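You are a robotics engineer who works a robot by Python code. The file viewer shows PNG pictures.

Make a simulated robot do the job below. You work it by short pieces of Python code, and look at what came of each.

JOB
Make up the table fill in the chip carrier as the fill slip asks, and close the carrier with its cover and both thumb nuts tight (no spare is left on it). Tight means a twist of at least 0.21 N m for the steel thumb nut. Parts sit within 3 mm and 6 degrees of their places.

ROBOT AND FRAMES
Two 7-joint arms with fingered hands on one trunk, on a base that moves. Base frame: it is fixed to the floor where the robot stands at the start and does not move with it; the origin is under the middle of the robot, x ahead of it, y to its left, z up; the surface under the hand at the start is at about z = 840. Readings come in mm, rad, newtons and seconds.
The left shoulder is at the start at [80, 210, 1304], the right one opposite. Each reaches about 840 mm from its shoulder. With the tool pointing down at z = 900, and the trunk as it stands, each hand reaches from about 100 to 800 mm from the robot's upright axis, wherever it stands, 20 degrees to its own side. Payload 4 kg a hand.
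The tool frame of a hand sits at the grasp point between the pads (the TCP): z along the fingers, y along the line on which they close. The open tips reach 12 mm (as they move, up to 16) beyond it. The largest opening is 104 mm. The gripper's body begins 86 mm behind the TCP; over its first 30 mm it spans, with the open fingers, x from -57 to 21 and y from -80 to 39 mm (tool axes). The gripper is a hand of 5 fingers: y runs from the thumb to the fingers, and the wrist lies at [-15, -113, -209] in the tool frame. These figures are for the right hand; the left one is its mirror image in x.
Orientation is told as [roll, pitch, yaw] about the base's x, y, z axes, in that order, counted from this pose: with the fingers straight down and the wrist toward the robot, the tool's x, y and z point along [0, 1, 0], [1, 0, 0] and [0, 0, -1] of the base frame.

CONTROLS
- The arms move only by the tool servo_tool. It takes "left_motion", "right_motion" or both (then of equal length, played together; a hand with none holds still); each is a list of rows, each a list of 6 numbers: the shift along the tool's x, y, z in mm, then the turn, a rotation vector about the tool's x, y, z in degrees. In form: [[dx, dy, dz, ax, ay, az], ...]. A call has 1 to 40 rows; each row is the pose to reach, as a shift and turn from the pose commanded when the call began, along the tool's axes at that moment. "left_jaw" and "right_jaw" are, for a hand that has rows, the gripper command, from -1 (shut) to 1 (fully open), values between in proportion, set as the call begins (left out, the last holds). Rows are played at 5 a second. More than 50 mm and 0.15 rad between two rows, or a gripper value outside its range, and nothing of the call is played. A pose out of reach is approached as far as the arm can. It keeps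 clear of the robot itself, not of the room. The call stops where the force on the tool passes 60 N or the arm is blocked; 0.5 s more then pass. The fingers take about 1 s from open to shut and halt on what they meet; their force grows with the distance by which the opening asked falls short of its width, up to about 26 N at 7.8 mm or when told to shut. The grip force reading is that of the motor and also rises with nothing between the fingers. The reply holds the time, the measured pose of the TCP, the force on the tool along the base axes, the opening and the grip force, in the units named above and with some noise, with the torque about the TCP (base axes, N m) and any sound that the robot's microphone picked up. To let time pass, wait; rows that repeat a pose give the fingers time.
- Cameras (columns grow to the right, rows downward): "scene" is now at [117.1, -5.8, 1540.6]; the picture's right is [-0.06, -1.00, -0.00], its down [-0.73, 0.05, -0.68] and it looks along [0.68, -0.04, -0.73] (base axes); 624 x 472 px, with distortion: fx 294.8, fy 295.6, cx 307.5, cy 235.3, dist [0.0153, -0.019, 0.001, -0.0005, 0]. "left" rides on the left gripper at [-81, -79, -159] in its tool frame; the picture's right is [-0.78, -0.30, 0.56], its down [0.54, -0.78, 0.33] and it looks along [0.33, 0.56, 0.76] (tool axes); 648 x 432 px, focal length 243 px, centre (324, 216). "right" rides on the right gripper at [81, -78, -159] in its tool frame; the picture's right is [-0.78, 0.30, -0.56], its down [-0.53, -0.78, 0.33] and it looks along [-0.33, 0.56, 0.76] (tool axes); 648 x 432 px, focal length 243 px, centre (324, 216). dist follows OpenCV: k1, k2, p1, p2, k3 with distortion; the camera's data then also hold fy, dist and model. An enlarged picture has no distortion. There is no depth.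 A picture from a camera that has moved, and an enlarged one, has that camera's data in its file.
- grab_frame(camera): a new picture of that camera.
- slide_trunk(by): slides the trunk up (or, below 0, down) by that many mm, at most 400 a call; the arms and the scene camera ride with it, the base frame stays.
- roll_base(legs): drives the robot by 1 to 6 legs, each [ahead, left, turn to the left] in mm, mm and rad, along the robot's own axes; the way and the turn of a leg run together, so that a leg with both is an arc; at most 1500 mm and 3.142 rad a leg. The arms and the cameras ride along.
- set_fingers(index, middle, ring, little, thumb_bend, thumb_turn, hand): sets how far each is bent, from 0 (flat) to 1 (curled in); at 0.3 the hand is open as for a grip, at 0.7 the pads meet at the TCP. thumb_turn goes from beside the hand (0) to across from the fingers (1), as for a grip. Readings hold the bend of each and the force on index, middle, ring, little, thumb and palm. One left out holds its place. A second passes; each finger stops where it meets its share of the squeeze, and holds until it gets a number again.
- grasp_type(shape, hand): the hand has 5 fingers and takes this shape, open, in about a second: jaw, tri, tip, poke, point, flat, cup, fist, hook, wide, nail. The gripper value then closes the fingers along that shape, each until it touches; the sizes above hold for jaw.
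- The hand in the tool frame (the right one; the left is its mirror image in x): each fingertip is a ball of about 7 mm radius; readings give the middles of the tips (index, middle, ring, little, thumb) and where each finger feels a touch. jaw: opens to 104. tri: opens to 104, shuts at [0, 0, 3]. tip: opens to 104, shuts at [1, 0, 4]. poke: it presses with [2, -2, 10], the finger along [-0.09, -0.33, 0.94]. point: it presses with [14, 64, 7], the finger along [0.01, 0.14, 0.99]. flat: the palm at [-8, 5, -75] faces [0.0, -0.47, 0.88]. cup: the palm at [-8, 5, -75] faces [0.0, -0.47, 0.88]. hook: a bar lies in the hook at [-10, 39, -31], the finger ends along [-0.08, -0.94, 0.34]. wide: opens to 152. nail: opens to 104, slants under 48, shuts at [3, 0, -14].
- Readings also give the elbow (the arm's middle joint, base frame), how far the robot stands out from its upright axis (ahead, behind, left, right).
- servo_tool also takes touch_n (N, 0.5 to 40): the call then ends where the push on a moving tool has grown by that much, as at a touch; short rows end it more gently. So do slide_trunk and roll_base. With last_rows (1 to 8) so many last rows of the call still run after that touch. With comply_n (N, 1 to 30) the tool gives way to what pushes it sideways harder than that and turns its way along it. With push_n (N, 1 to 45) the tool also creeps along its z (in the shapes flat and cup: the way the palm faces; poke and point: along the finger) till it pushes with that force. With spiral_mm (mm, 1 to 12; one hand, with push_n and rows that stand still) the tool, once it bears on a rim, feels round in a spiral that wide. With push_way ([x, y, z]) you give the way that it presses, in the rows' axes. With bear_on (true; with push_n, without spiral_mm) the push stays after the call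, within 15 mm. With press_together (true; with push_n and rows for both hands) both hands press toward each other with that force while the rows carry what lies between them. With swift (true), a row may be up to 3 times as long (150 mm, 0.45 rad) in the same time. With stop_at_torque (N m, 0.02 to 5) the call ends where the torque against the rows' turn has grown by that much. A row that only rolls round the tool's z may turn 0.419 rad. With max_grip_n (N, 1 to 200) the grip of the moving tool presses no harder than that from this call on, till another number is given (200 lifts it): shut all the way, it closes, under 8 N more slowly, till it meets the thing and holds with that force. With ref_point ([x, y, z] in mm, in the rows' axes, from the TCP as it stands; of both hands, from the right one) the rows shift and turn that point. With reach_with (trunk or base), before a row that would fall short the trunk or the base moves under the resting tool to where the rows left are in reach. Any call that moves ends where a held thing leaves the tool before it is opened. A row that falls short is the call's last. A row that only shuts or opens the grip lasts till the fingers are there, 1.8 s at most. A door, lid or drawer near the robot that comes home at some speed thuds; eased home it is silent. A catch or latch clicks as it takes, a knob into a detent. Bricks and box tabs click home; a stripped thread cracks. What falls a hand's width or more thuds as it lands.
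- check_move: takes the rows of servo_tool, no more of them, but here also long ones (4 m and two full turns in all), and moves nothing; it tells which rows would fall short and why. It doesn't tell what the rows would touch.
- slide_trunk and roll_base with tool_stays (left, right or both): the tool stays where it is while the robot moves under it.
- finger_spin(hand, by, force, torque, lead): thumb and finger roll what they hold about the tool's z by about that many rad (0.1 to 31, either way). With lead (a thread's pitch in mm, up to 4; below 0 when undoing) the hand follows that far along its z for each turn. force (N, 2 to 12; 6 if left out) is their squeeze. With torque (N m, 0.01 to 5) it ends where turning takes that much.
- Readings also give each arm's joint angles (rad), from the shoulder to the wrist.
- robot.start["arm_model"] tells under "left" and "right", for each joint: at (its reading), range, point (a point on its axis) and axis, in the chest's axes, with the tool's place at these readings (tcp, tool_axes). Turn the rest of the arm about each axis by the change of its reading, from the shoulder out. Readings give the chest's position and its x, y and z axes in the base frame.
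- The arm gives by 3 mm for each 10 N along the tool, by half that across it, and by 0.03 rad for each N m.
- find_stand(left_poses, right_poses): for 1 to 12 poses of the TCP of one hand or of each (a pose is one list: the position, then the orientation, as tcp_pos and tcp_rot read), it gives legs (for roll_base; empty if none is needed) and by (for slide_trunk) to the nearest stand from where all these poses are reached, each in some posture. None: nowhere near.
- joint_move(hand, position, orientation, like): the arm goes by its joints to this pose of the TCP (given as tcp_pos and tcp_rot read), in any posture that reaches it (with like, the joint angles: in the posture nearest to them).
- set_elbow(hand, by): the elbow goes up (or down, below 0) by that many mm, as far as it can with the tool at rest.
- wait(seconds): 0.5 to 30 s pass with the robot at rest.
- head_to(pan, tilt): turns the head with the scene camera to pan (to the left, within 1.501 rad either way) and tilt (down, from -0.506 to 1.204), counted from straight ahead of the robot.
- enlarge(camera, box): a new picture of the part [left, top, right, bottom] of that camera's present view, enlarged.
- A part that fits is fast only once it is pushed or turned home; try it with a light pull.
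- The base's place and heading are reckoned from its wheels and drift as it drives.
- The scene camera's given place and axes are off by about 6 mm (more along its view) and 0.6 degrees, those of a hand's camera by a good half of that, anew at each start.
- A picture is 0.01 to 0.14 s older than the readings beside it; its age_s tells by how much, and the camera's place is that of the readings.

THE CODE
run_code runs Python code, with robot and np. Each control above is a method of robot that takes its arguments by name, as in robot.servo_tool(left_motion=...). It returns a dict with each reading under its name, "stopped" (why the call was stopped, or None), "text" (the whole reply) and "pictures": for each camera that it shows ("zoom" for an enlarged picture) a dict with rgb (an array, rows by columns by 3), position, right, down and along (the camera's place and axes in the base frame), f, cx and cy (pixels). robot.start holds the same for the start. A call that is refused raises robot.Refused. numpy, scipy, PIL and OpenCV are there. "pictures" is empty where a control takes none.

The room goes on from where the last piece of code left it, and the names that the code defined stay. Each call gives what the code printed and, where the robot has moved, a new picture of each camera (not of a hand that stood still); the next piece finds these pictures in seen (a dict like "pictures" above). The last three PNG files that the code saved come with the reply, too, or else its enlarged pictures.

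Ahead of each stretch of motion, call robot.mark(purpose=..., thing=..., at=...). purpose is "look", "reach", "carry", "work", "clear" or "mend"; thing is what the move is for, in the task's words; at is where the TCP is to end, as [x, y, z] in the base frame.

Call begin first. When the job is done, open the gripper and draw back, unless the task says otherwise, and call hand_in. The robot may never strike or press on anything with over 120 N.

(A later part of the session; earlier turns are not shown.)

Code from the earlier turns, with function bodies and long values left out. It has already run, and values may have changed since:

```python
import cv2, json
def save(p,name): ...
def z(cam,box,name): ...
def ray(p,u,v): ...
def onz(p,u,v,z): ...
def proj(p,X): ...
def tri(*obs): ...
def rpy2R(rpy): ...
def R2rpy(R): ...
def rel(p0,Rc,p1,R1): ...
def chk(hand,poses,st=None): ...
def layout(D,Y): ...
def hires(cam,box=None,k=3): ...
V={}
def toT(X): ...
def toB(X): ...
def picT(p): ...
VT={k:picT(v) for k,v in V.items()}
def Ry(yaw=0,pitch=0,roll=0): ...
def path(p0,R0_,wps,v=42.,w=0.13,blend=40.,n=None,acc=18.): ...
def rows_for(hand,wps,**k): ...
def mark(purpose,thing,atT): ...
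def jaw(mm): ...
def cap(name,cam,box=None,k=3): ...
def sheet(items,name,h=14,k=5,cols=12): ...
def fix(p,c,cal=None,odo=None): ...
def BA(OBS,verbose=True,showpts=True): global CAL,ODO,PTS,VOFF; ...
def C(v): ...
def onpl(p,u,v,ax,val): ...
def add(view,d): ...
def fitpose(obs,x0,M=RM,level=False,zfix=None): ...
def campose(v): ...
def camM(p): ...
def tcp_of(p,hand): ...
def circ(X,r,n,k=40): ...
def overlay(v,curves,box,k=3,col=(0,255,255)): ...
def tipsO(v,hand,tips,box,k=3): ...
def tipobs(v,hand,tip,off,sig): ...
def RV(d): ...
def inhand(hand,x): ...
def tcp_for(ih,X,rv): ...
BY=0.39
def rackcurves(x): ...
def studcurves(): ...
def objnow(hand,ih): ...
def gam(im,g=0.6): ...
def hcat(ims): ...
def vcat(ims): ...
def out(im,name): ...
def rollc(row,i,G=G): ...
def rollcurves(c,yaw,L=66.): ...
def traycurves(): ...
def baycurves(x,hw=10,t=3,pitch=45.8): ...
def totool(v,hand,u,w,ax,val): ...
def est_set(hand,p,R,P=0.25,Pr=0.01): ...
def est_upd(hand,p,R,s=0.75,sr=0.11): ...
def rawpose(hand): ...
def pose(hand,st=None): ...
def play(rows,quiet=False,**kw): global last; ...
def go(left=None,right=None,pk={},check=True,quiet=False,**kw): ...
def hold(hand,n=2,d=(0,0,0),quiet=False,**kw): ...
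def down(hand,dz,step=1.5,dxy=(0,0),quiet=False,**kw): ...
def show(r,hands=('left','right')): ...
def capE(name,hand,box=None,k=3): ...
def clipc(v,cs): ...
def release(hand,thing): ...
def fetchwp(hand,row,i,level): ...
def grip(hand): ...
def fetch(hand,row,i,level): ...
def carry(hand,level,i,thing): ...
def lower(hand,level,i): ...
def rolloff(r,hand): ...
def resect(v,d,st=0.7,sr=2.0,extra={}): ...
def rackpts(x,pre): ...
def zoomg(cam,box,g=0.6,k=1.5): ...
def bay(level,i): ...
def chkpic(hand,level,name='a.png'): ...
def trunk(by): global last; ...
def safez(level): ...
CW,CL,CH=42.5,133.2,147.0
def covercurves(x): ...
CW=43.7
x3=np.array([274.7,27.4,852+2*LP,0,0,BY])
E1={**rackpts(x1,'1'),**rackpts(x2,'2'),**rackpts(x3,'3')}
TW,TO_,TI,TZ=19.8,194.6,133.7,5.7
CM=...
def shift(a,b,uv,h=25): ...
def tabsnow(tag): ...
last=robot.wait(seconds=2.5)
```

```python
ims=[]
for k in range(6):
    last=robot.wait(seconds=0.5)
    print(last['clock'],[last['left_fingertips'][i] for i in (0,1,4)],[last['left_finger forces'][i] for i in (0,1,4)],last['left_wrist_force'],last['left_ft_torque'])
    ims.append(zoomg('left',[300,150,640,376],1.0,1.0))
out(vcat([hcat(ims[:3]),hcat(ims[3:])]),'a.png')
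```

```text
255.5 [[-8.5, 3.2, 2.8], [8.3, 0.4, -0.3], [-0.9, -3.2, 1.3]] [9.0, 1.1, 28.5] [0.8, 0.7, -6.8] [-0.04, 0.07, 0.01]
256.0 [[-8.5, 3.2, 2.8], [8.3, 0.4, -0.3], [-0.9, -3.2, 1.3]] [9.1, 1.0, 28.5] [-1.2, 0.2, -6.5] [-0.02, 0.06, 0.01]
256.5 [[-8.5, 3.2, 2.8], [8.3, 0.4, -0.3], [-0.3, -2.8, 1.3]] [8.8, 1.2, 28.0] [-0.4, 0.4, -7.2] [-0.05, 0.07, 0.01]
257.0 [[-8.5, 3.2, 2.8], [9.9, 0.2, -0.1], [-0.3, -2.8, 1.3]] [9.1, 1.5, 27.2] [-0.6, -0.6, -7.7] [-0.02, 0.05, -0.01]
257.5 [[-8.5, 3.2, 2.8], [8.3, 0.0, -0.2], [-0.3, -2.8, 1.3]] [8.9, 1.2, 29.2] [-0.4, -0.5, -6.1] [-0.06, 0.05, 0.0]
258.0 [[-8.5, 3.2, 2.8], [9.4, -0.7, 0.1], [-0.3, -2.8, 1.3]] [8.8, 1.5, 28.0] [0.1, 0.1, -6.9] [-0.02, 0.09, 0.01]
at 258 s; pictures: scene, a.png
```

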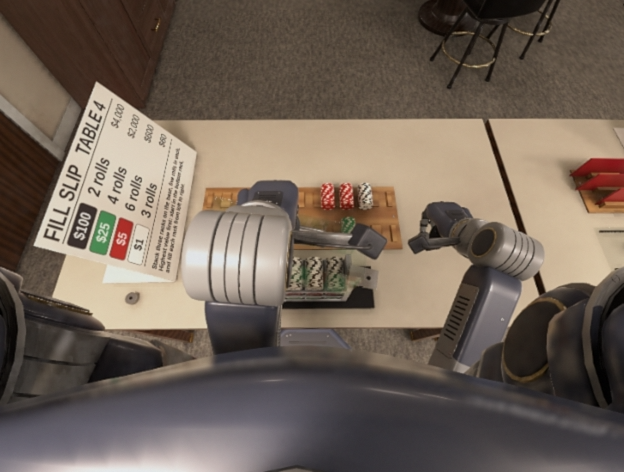

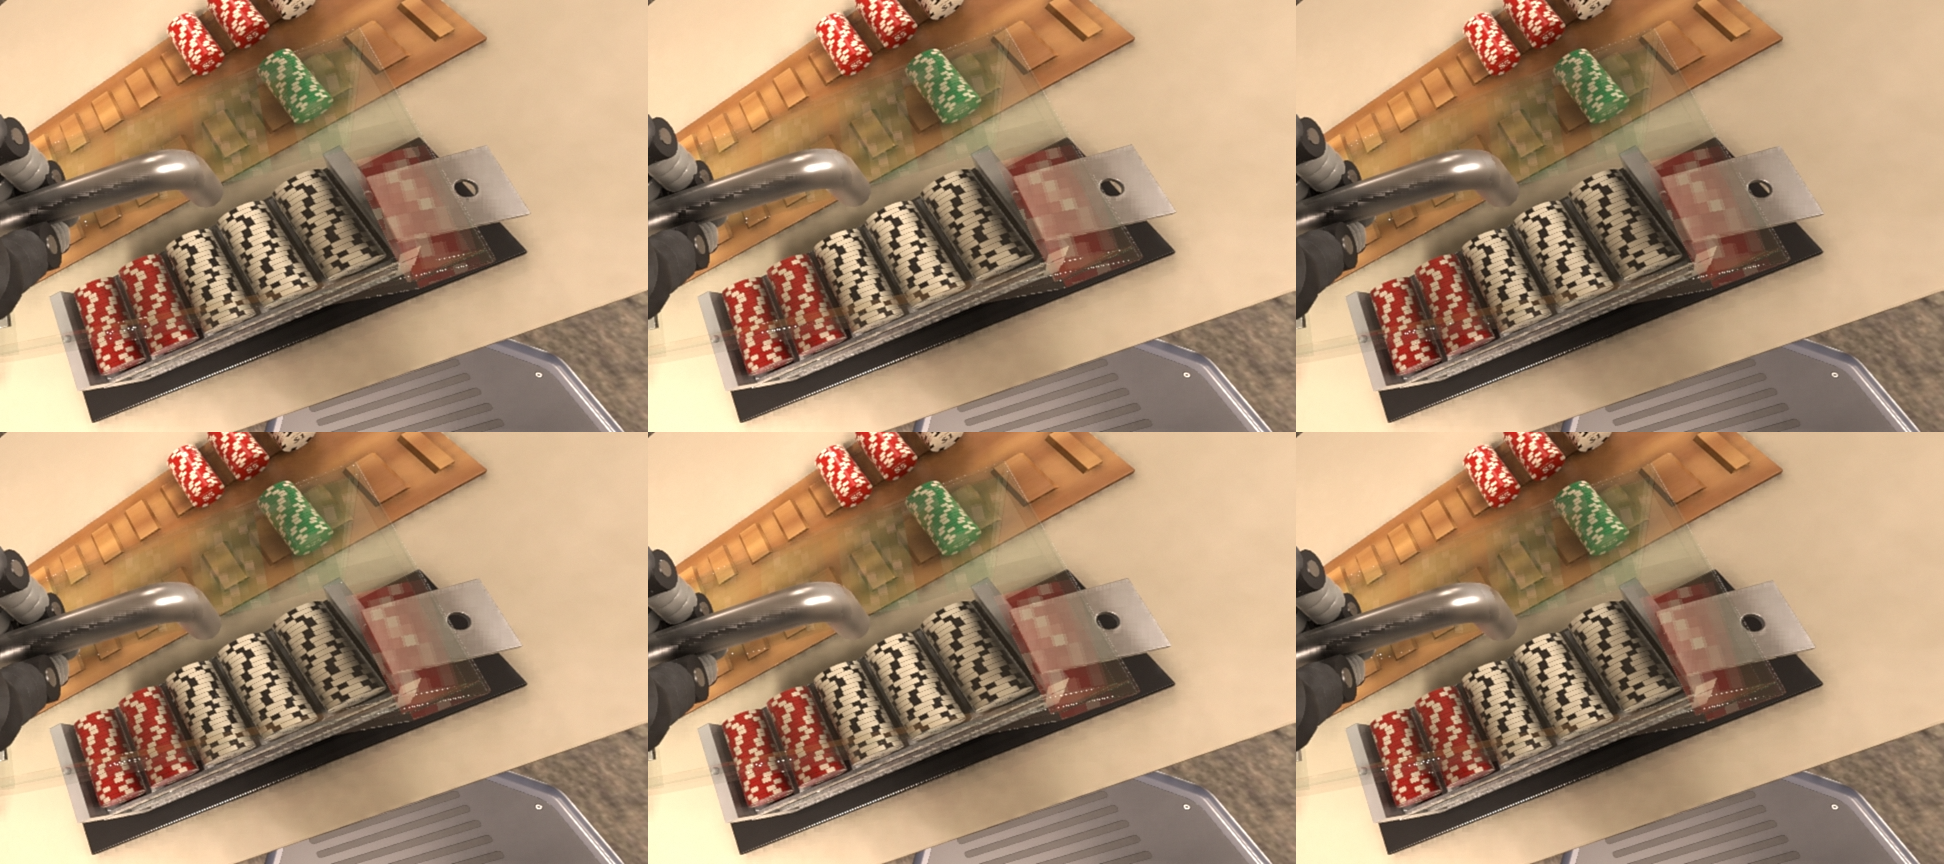

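```python
tabsnow('28')
save(VT['s28'],'a.png'); out(overlay('l28',[],[0,0,1254,870],1.5),'b.png'); save(VT['r28'],'c.png')
```

```text
at 258 s; pictures: a.png, b.png, c.png
```

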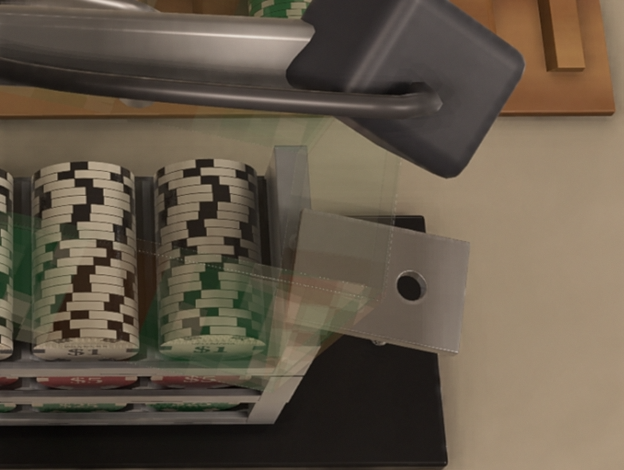

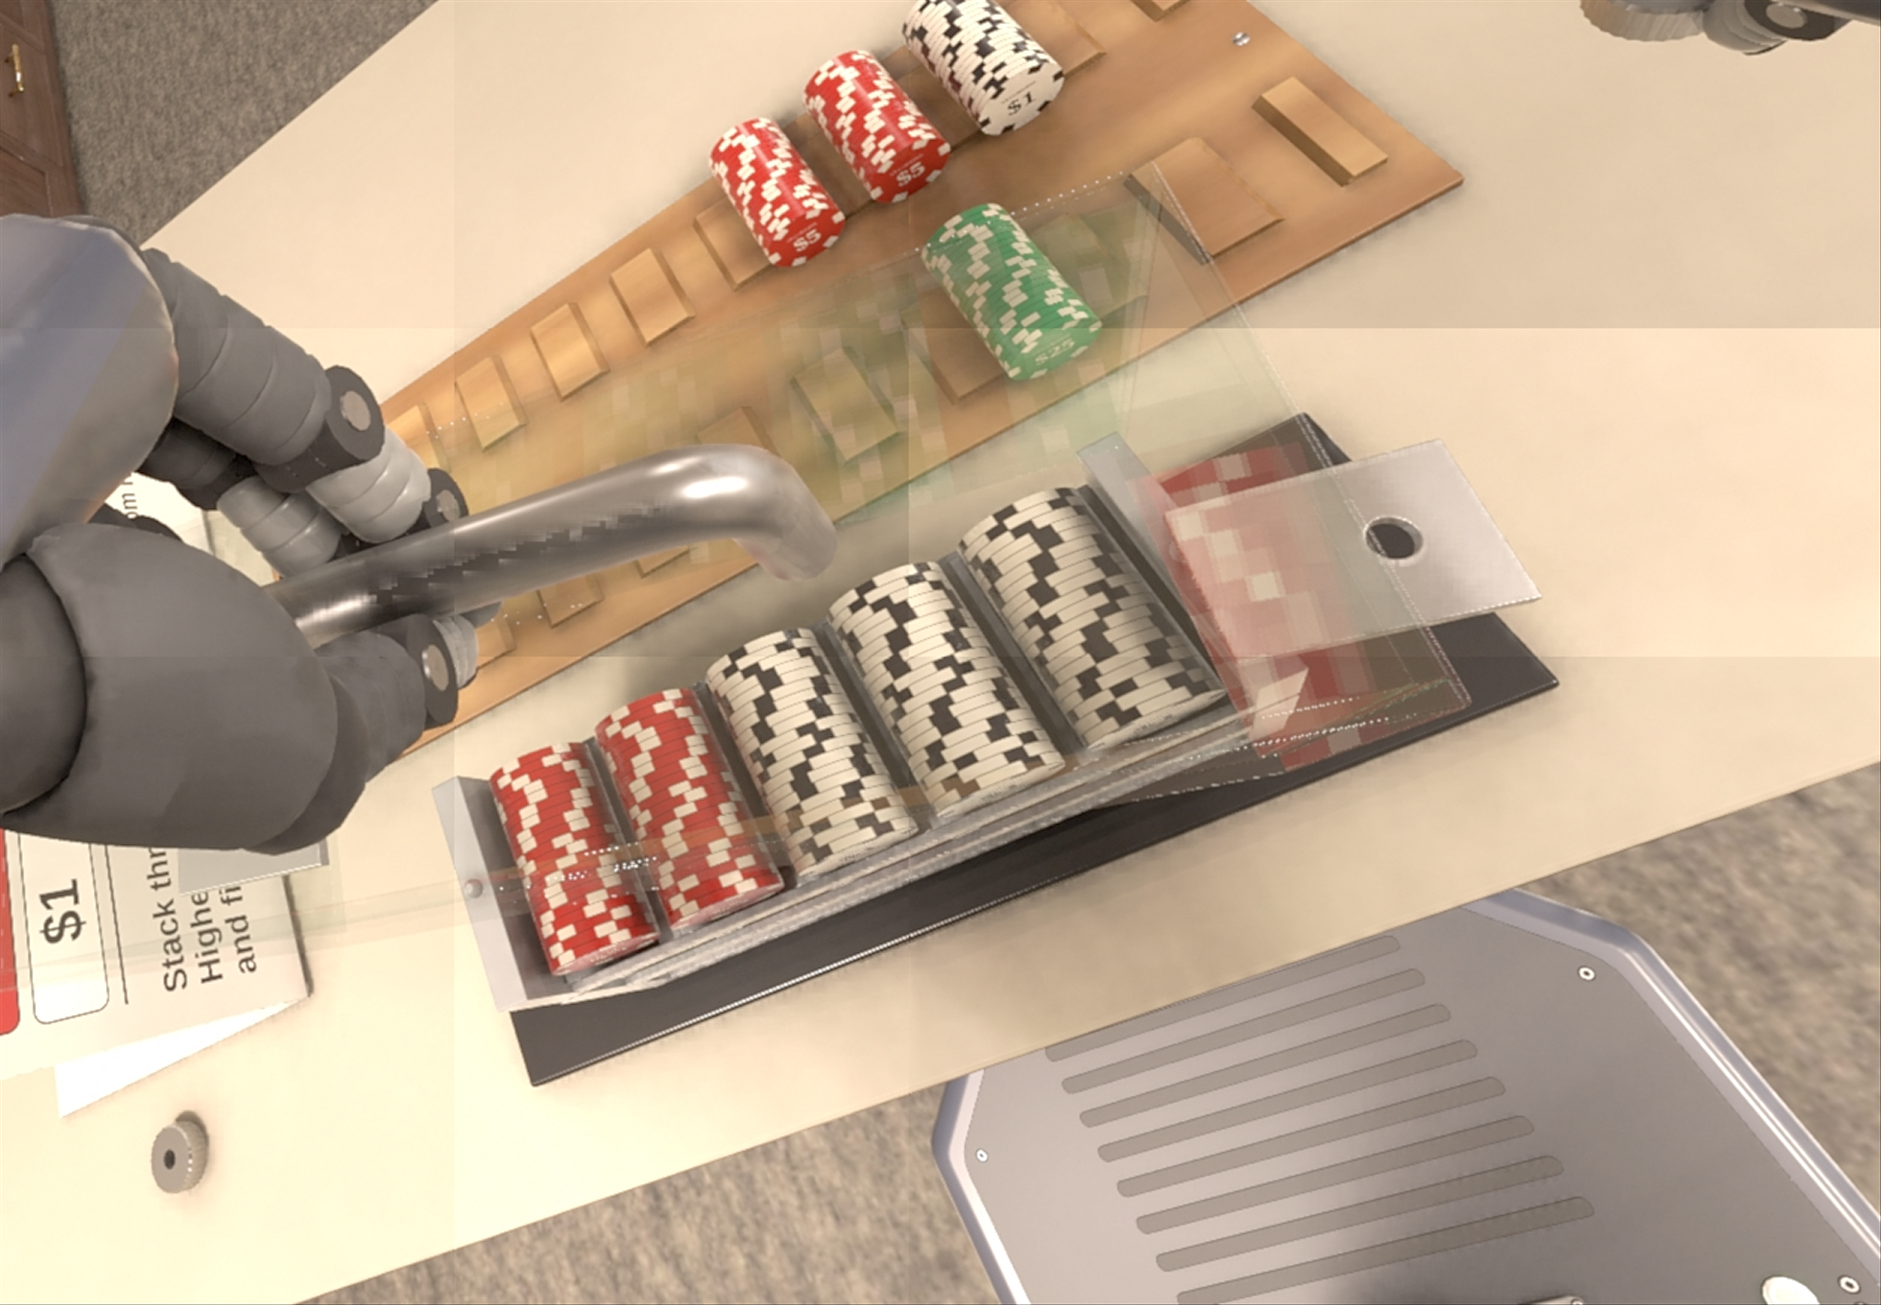

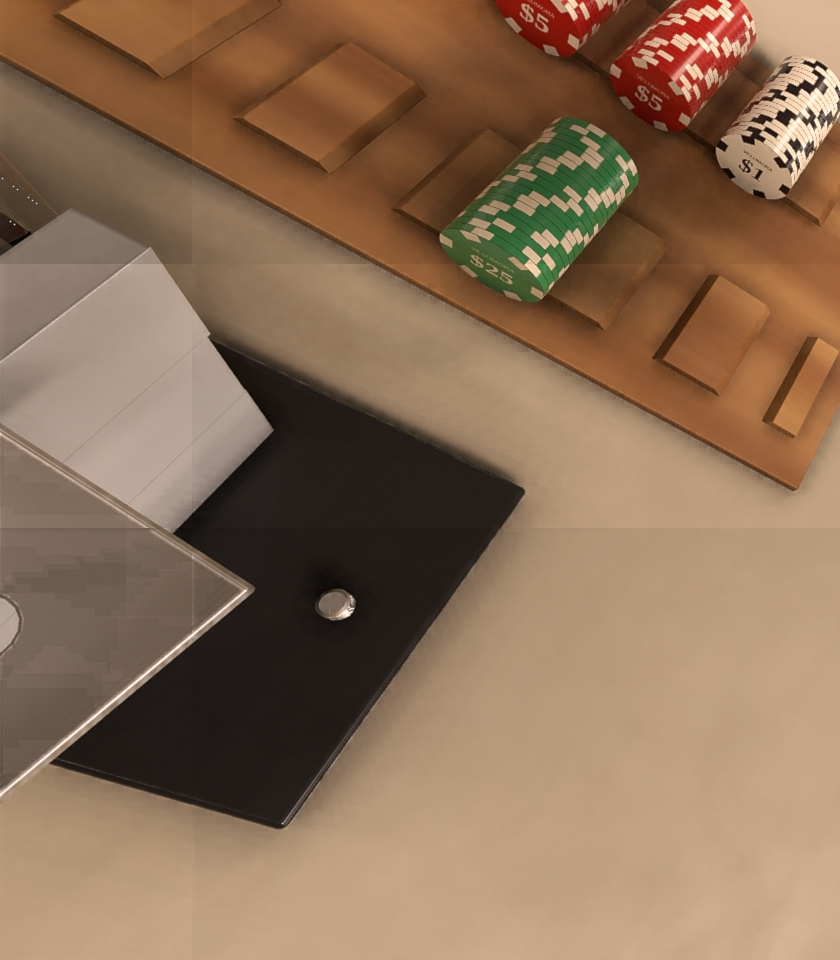

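```python
def sc(d,k,o=(0,0)): return {n:(u/k+o[0],v/k+o[1]) for n,(u,v) in d.items()}
RL_={'bFR':(524,489),'bNR':(283,828),'trNR':(797,488),'3FR':(150,247),'3FR2':(71,208),'1FRb':(273,431),'stR':(331,604)}
SL_={'bNR':(446,465),'trNR':(613,113),'bFR':(423,217),'3FR':(306,146),'3FR2':(275,146),'1NRb':(274,423)}
resect('s28',SL_,extra=E1); resect('r28',RL_,extra=E1)
resect('l28',sc({'bNL':(533,1084),'bNR':(1557,683),'trNR':(1463,180),'3FR':(1117,434),'3FR2':(1079,452),'3NR':(1307,668),'3FL':(432,789),'3NL':(500,1012),'bFR':(1306,414)},1.5),extra=E1)
TI=134.6; CL=134.4
CM.update(RFI=(TW,-TI,TZ),RNI=(-TW,-TI,TZ),LNI=(-TW,TI,TZ),LFI=(TW,TI,TZ),TFR=(CW,-CL,CH),TNR=(-CW,-CL,CH),BNR=(-CW,-CL,0),BFR=(CW,-CL,0),BNL=(-CW,CL,0))
ob=dict(s28=dict(hR=(411,287),RFO=(470,241),RNO=(458,352),RFI=(303,208)),
 l28=sc(dict(hR=(1394,538),RFO=(1439,439),RNO=(1541,597),RNI=(1234,659),RFI=(1166,512),LNI=(325,863),LNO=(180,892),TFR=(1155,163),TNR=(1471,705)),1.5),
 r28=dict(RFO=(254,589)))
xv=fitpose(ob,[280,40,1010,0,0,-10],M=CM); print(pose('left')[0],inhand('left',xv)[0]); print('bar centre',RV(xv[3:])@np.array([0,0,187])+xv[:3])
out(overlay('l28',clipc('l28',covercurves(xv)+rackcurves(x3)[:4]),[50,0,1150,760],1.6),'a.png')
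```

```text
s28 off [-0.49  0.   -0.2   0.66 -0.3  -1.24] res [ 1.1 -1.2  1.3 -0.3  0.2 -0.2 -0.1  0.2 -1.6  0.4 -1.1  0.8]
r28 off [-0.08 -0.41  0.65 -0.01 -0.41  1.48] res [-0.   1.8  1.3 -0.4 -0.4  1.1 -0.   0.1  0.3 -0.3 -0.8 -1.1 -0.6 -0.2]
l28 off [-2.06  0.18  0.28  0.41  2.82 -2.8 ] res [ 1.3  0.2  1.6 -0.3  1.5 -0.3 -1.5 -0.9 -3.   1.1 -1.1  1.   0.6 -0.1
 -0.2 -0.1 -0.2 -0.5]
   s28 {'hR': (-0.6, -1.2), 'RFO': (1.8, 1.6), 'RNO': (1.6, 1.5), 'RFI': (1.2, -0.5)}
   l28 {'hR': (-3.2, 0.5), 'RFO': (1.0, -0.9), 'RNO': (0.5, -0.4), 'RNI': (2.3, 2.5), 'RFI': (-2.0, 0.0), 'LNI': (-3.0, -0.3), 'LNO': (-0.3, 0.9), 'TFR': (2.9, 5.6), 'TNR': (-1.9, -0.6)}
   r28 {'RFO': (0.1, -0.8)}
pose [ 287.46   42.21 1014.73    4.83   -2.94  -10.8 ] ± [0.2  0.1  0.37 0.09 0.09 0.06]
[ 274.11   27.29 1187.56] [ 14.72  13.07 172.87]
bar centre [ 276.46   27.48 1200.82]
at 258 s; pictures: a.png
```

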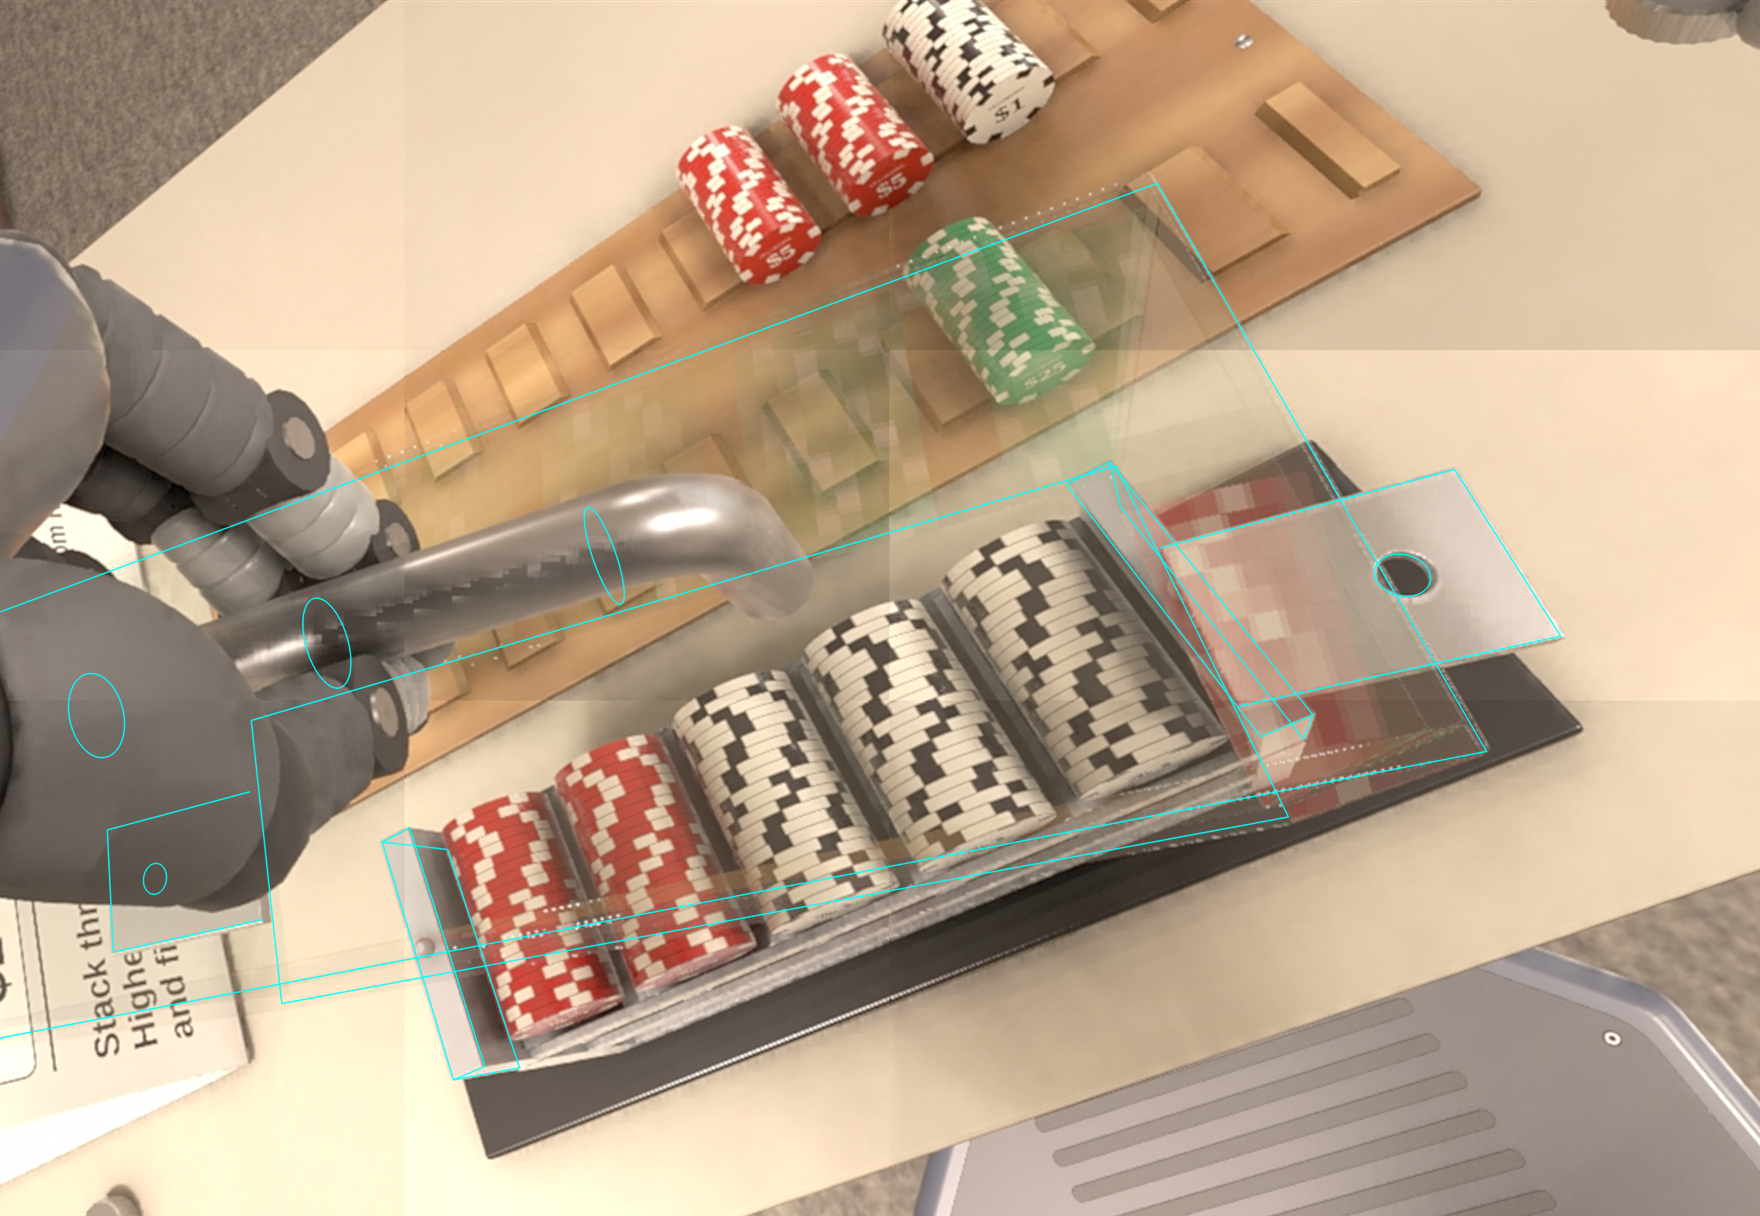

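```python
ihc=inhand('left',xv); P0=pose('left')
CT=np.array([274.3,27.7])
tgs=[tcp_for(ihc,[*CT,zz],[0,0,BY]) for zz in (1004,990,950,900,852,848)]
print(tgs[0][0],np.degrees(R2rpy(tgs[0][1])))
seq=path(*P0,[tgs[0]],v=6,acc=3,w=0.02)+path(*tgs[0],[tgs[-1]],v=10,acc=10)
c=robot.check_move(left_motion=[[float(x) for x in rel(*P0,p,R)] for p,R in seq]); print(len(seq),c['text'])
print(last['left_joint angles'],[l for l in last['text'].split('\n') if 'allow' in l])
```

```text
[ 271.48   25.89 1177.96] [-4.47  3.28 11.55]
30 left hand would fall short: row 14, 15, 16, 17, 18, 19, 20, 21, 22, 23, 24, 25 (row 14: joint 1, 6 at its end (1 is at the shoulder); short by 6.0 mm and 0.0 rad; another posture of the arm reaches the last pose; with reach_with the robot looks for a place from which the rows are in reach)
left fingertips at the last pose, as now bent (base frame): [[592.0, 33.0, 1019.0], [585.0, 50.0, 1021.0], [582.0, 70.0, 1085.0], [580.0, 82.0, 1090.0], [584.0, 40.0, 1021.0]]
[-1.822, 0.648, 0.754, 2.388, -1.185, -2.007, 0.091] []
at 258 s; pictures: scene
```

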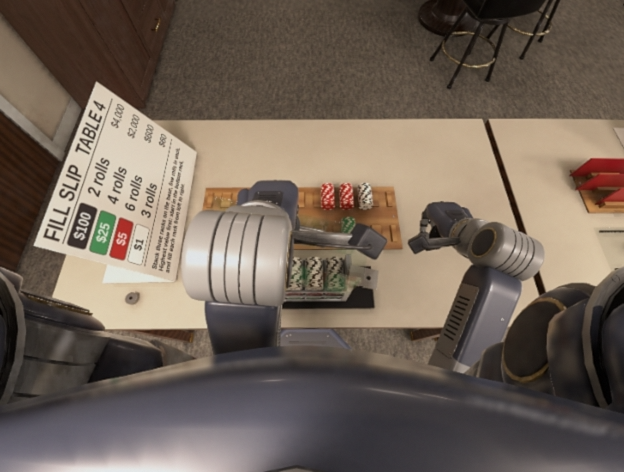

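```python
mark('mend','cover',tcp_for(ihc,[*CT,1000],[0,0,BY])[0])
pr,Rr=pose('right')
go(left=[tcp_for(ihc,[*CT,1000],[0,0,BY])],right=[([345,-258,1070],Rr)],pk=dict(v=8,acc=2,w=0.022))
print(last['left_joint angles'],last['left_fingertips'])
last=robot.wait(seconds=1.0); show(last,['left']); print(last['left_fingertips'])
def tabsnow(tag):
    cap('s'+tag,'scene',[300,230,404,308],6); capE('l'+tag,'left',[230,130,648,420],3); capE('r'+tag,'right',[0,100,280,420],3)
    save(VT['s'+tag],'a.png'); out(overlay('l'+tag,[],[0,0,1254,870],1.5),'b.png'); save(VT['r'+tag],'c.png')
tabsnow('29')
```

```text
t=261.5 
  left T [ 273.1   24.6 1173.7] rpy [-4.41  3.21 11.12] F [-0.4, -0.4, -6.8] M [-0.04, 0.01, 0.02] open 0.0 ff [7.6, 1.2, 0.1, 29.5, 0.1] elb [  18.   52. 1128.]
   touch [[-8.5, 7.6, -11.6], [10.1, 10.9, -12.0], None, None, [0.8, -2.3, -4.2]]
  right T [ 346.  -257.7 1073. ] rpy [ 0.11 -0.17  0.06] F [-0.6, -0.2, -0.2] M [-0.03, 0.01, 0.0] open 24.8 ff [9.0, 0.1, 0.1, 9.1, 0.0] elb [  22. -184. 1082.]
   touch [[-1.0, 14.7, 4.0], None, None, None, [-1.1, -16.1, 3.1]]
[-1.861, 0.637, 0.831, 2.361, -1.185, -2.011, 0.307] [[-8.5, 3.2, 2.8], [9.4, -0.7, 0.1], [24.5, -4.0, -66.2], [36.5, -5.3, -71.4], [-0.3, -2.8, 1.3]]
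t=262.5 
  left T [ 273.2   24.7 1173.7] rpy [-4.41  3.21 11.12] F [-0.5, -0.4, -7.2] M [-0.02, 0.04, 0.01] open 0.0 ff [7.6, 1.2, 0.0, 30.6, 0.0] elb [  18.   52. 1128.]
   touch [[-9.1, 8.6, -11.6], [9.1, 10.4, -12.4], None, None, [1.6, -2.1, -3.5]]
  > left_mean force: [0.01, 0.2, -7.16]
[[-8.5, 3.2, 2.8], [10.2, -1.3, -1.0], [24.5, -4.0, -66.2], [36.5, -5.3, -71.4], [-0.3, -2.8, 1.3]]
at 262 s; pictures: scene, right, left, a.png, b.png, c.png
```

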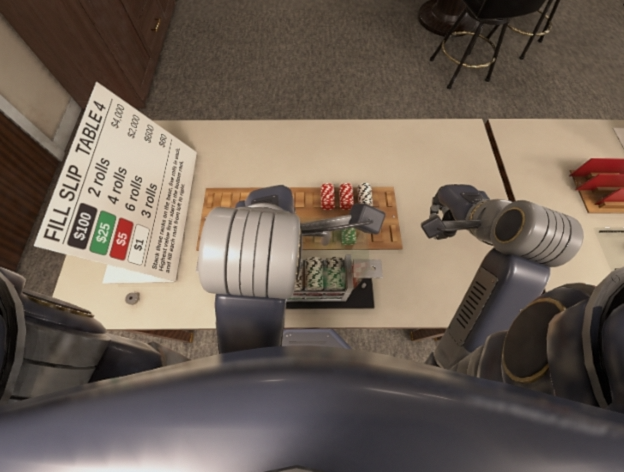

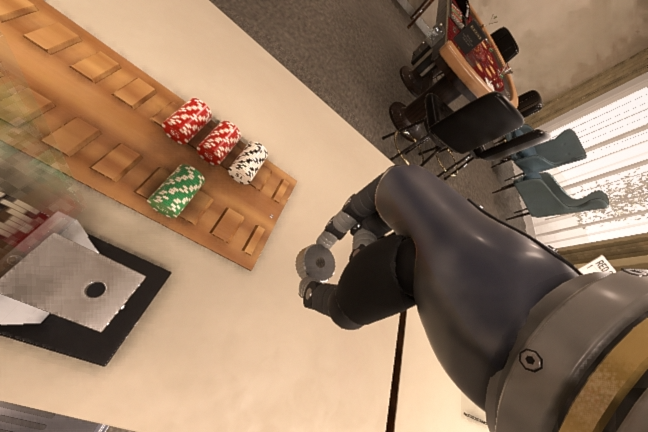

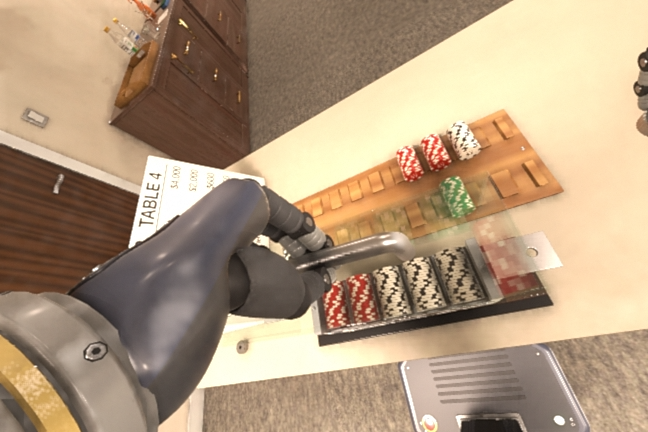

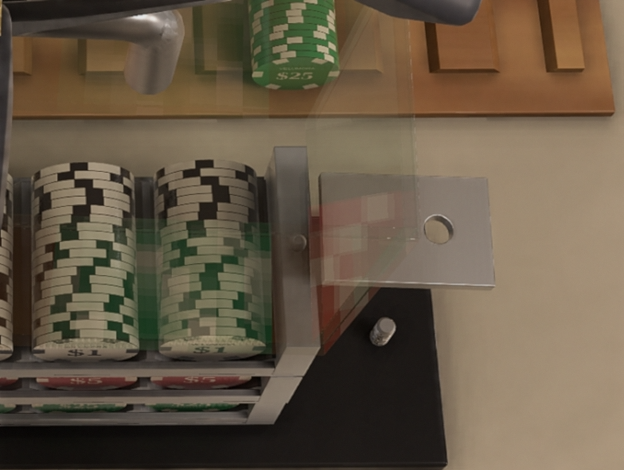

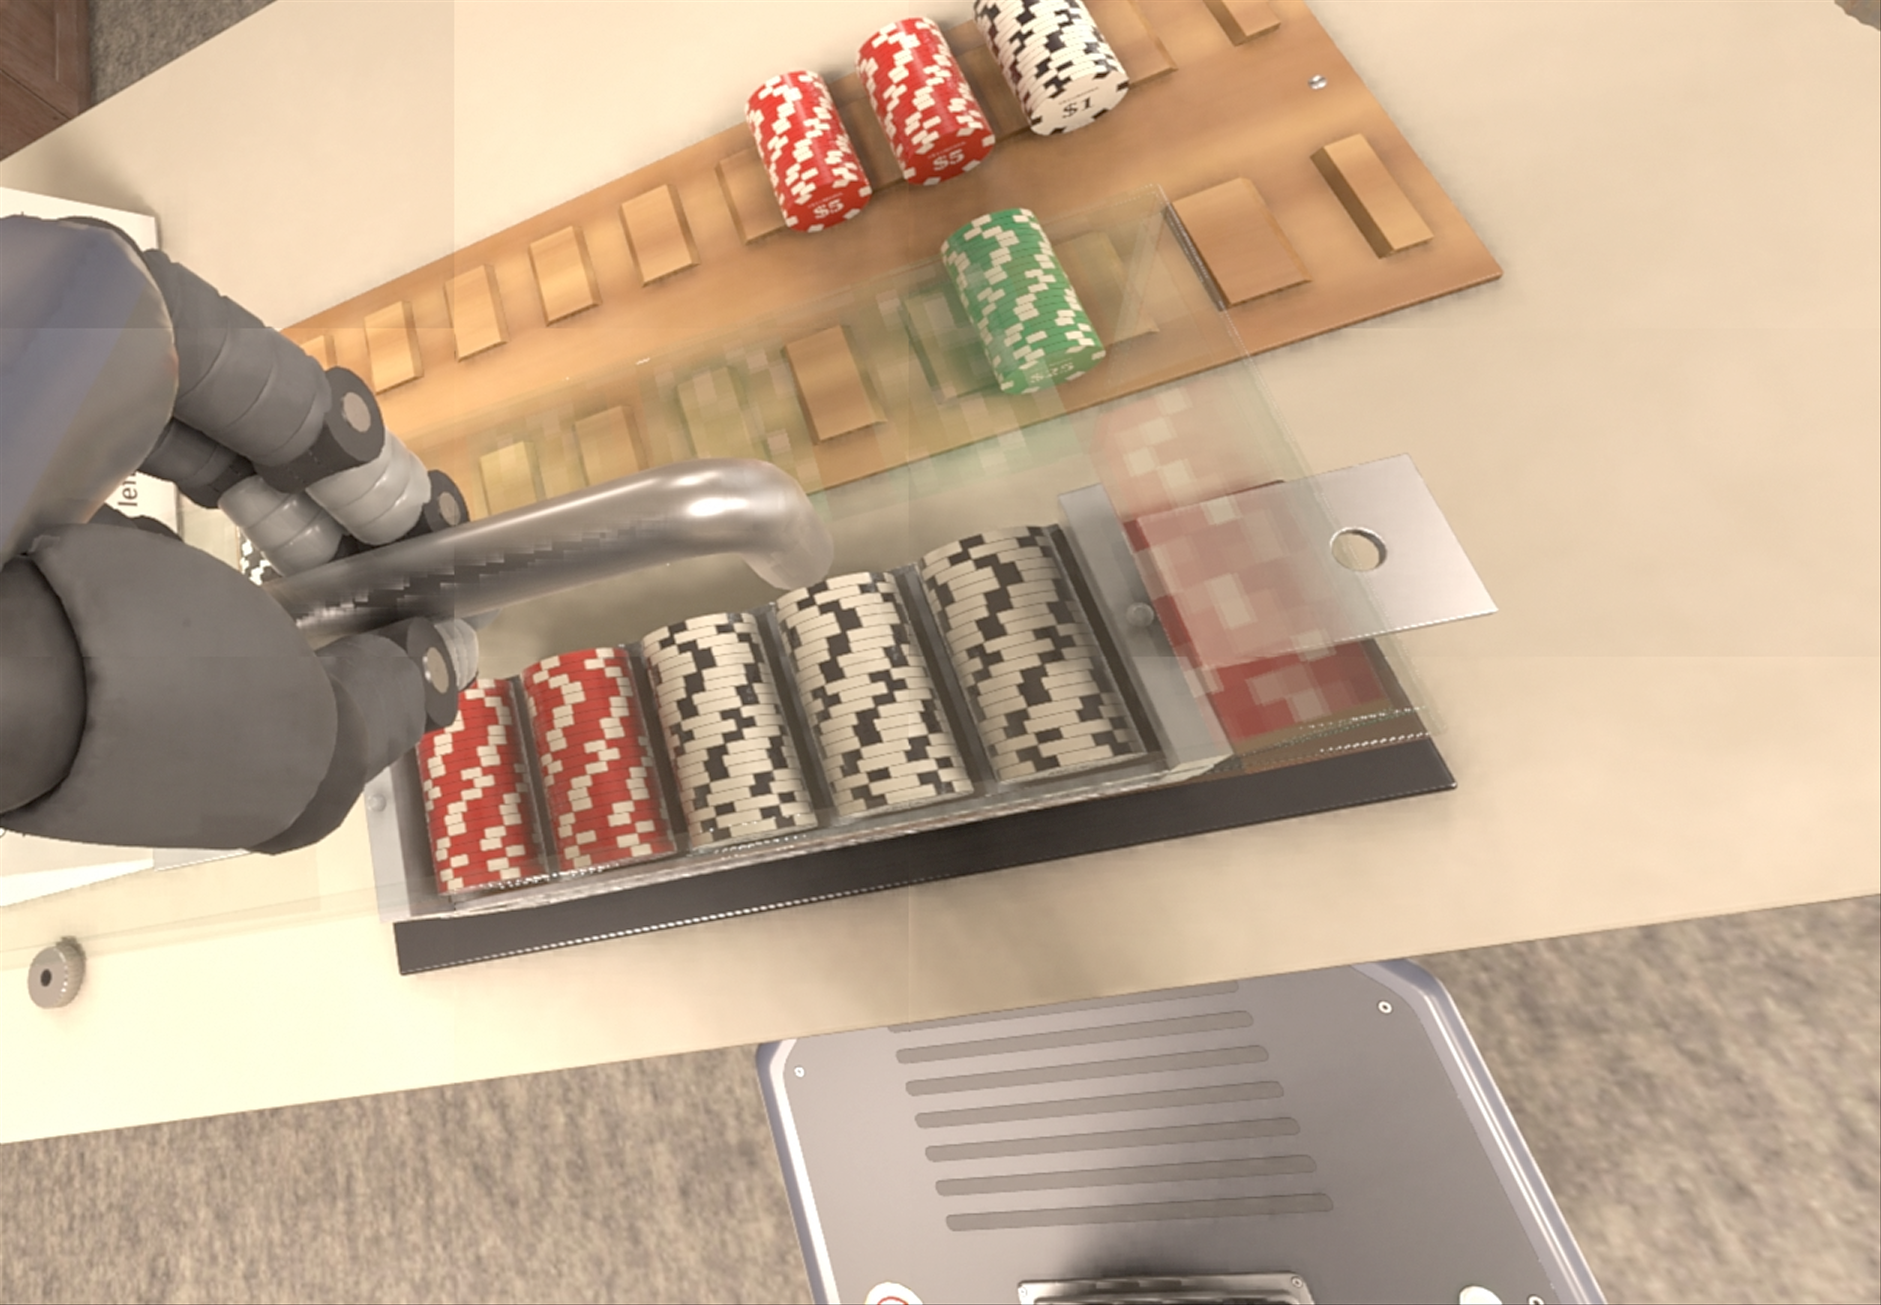

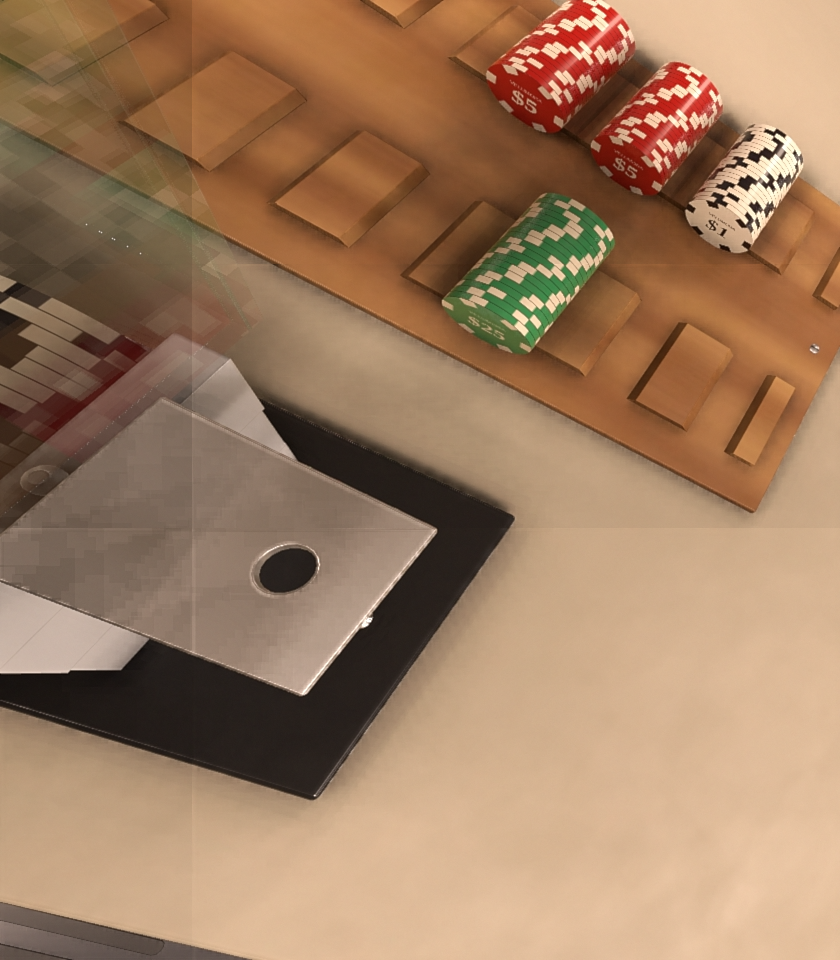

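```python
resect('s29',{'bNR':(446,466),'trNR':(613,114),'3FR':(306,147),'3FR2':(275,147),'1NRb':(274,424),'stR':(385,328)},extra=E1)
resect('r29',{'bFR':(514,517),'bNR':(315,798),'trNR':(754,512),'3FR':(230,358),'3FR2':(174,333),'1NRb':(121,670)},extra=E1)
resect('l29',sc({'bNL':(400,973),'bNR':(1455,787),'trNR':(1502,272),'3FR2':(1059,493),'3NR':(1231,755),'3NL':(383,921)},1.5),extra=E1)
CM['TFR']=(CW+1,-CL,CH); CM['TNR']=(-CW,-CL,CH)
ob=dict(s29=dict(hR=(439,229),RFO=(487,177),RNO=(494,285),RFI=(319,173),RNI=(322,282)),
 l29=sc(dict(hR=(1359,549),RFO=(1407,454),RNO=(1497,611),RNI=(1200,671),RFI=(1137,521),LNO=(159,869),TFR=(1160,184),TNR=(1448,733)),1.5),
 r29=dict(hR=(285,569),RFO=(437,529),RNO=(305,695),RFI=(162,398)))
xv=fitpose(ob,[274,30,1000,0,0,0],M=CM); print(pose('left')[0],inhand('left',xv)[0]); print('bar centre',RV(xv[3:])@np.array([0,0,187])+xv[:3])
out(overlay('l29',clipc('l29',covercurves(xv)+rackcurves(x3)[:4]),[50,50,1100,700],1.7),'a.png')
out(overlay('r29',clipc('r29',covercurves(xv)),[0,150,500,750],2.2),'b.png')
```

```text
s29 off [-0.49  0.03 -0.12  0.82 -0.3  -1.59] res [ 0.7 -1.1  1.1 -0.1 -0.4  0.4 -1.8  0.6 -1.4  0.8  1.1 -0.8]
r29 off [ 0.04 -0.65  0.1   0.15 -1.7   1.44] res [-0.5  0.8  0.9  0.2 -0.2 -0.3  0.1  0.4  0.4 -0.8 -1.1 -0.4]
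l29 off [-1.19 -0.79  0.36  2.51  1.23  0.2 ] res [ 0.9 -0.3  1.4 -1.   1.5  1.3 -2.9  1.2 -0.6 -2.  -1.9  0. ]
   s29 {'hR': (-2.5, 2.3), 'RFO': (0.7, 2.6), 'RNO': (1.5, 3.0), 'RFI': (2.0, 0.7), 'RNI': (2.7, 0.3)}
   l29 {'hR': (-3.0, 0.6), 'RFO': (0.6, -1.0), 'RNO': (0.6, -0.5), 'RNI': (2.4, -2.6), 'RFI': (0.0, -2.3), 'LNO': (-4.5, 0.9), 'TFR': (0.6, 3.1), 'TNR': (-1.1, -0.5)}
   r29 {'hR': (-0.6, -1.6), 'RFO': (0.6, 0.1), 'RNO': (-0.5, -0.6), 'RFI': (0.1, -1.0)}
pose [ 280.58   33.48 1000.72    2.08   -1.61   -1.34] ± [0.24 0.09 0.34 0.08 0.09 0.08]
[ 271.88   25.85 1173.88] [ 19.04  19.8  171.37]
bar centre [ 275.24   26.74 1187.52]
at 262 s; pictures: a.png, b.png
```

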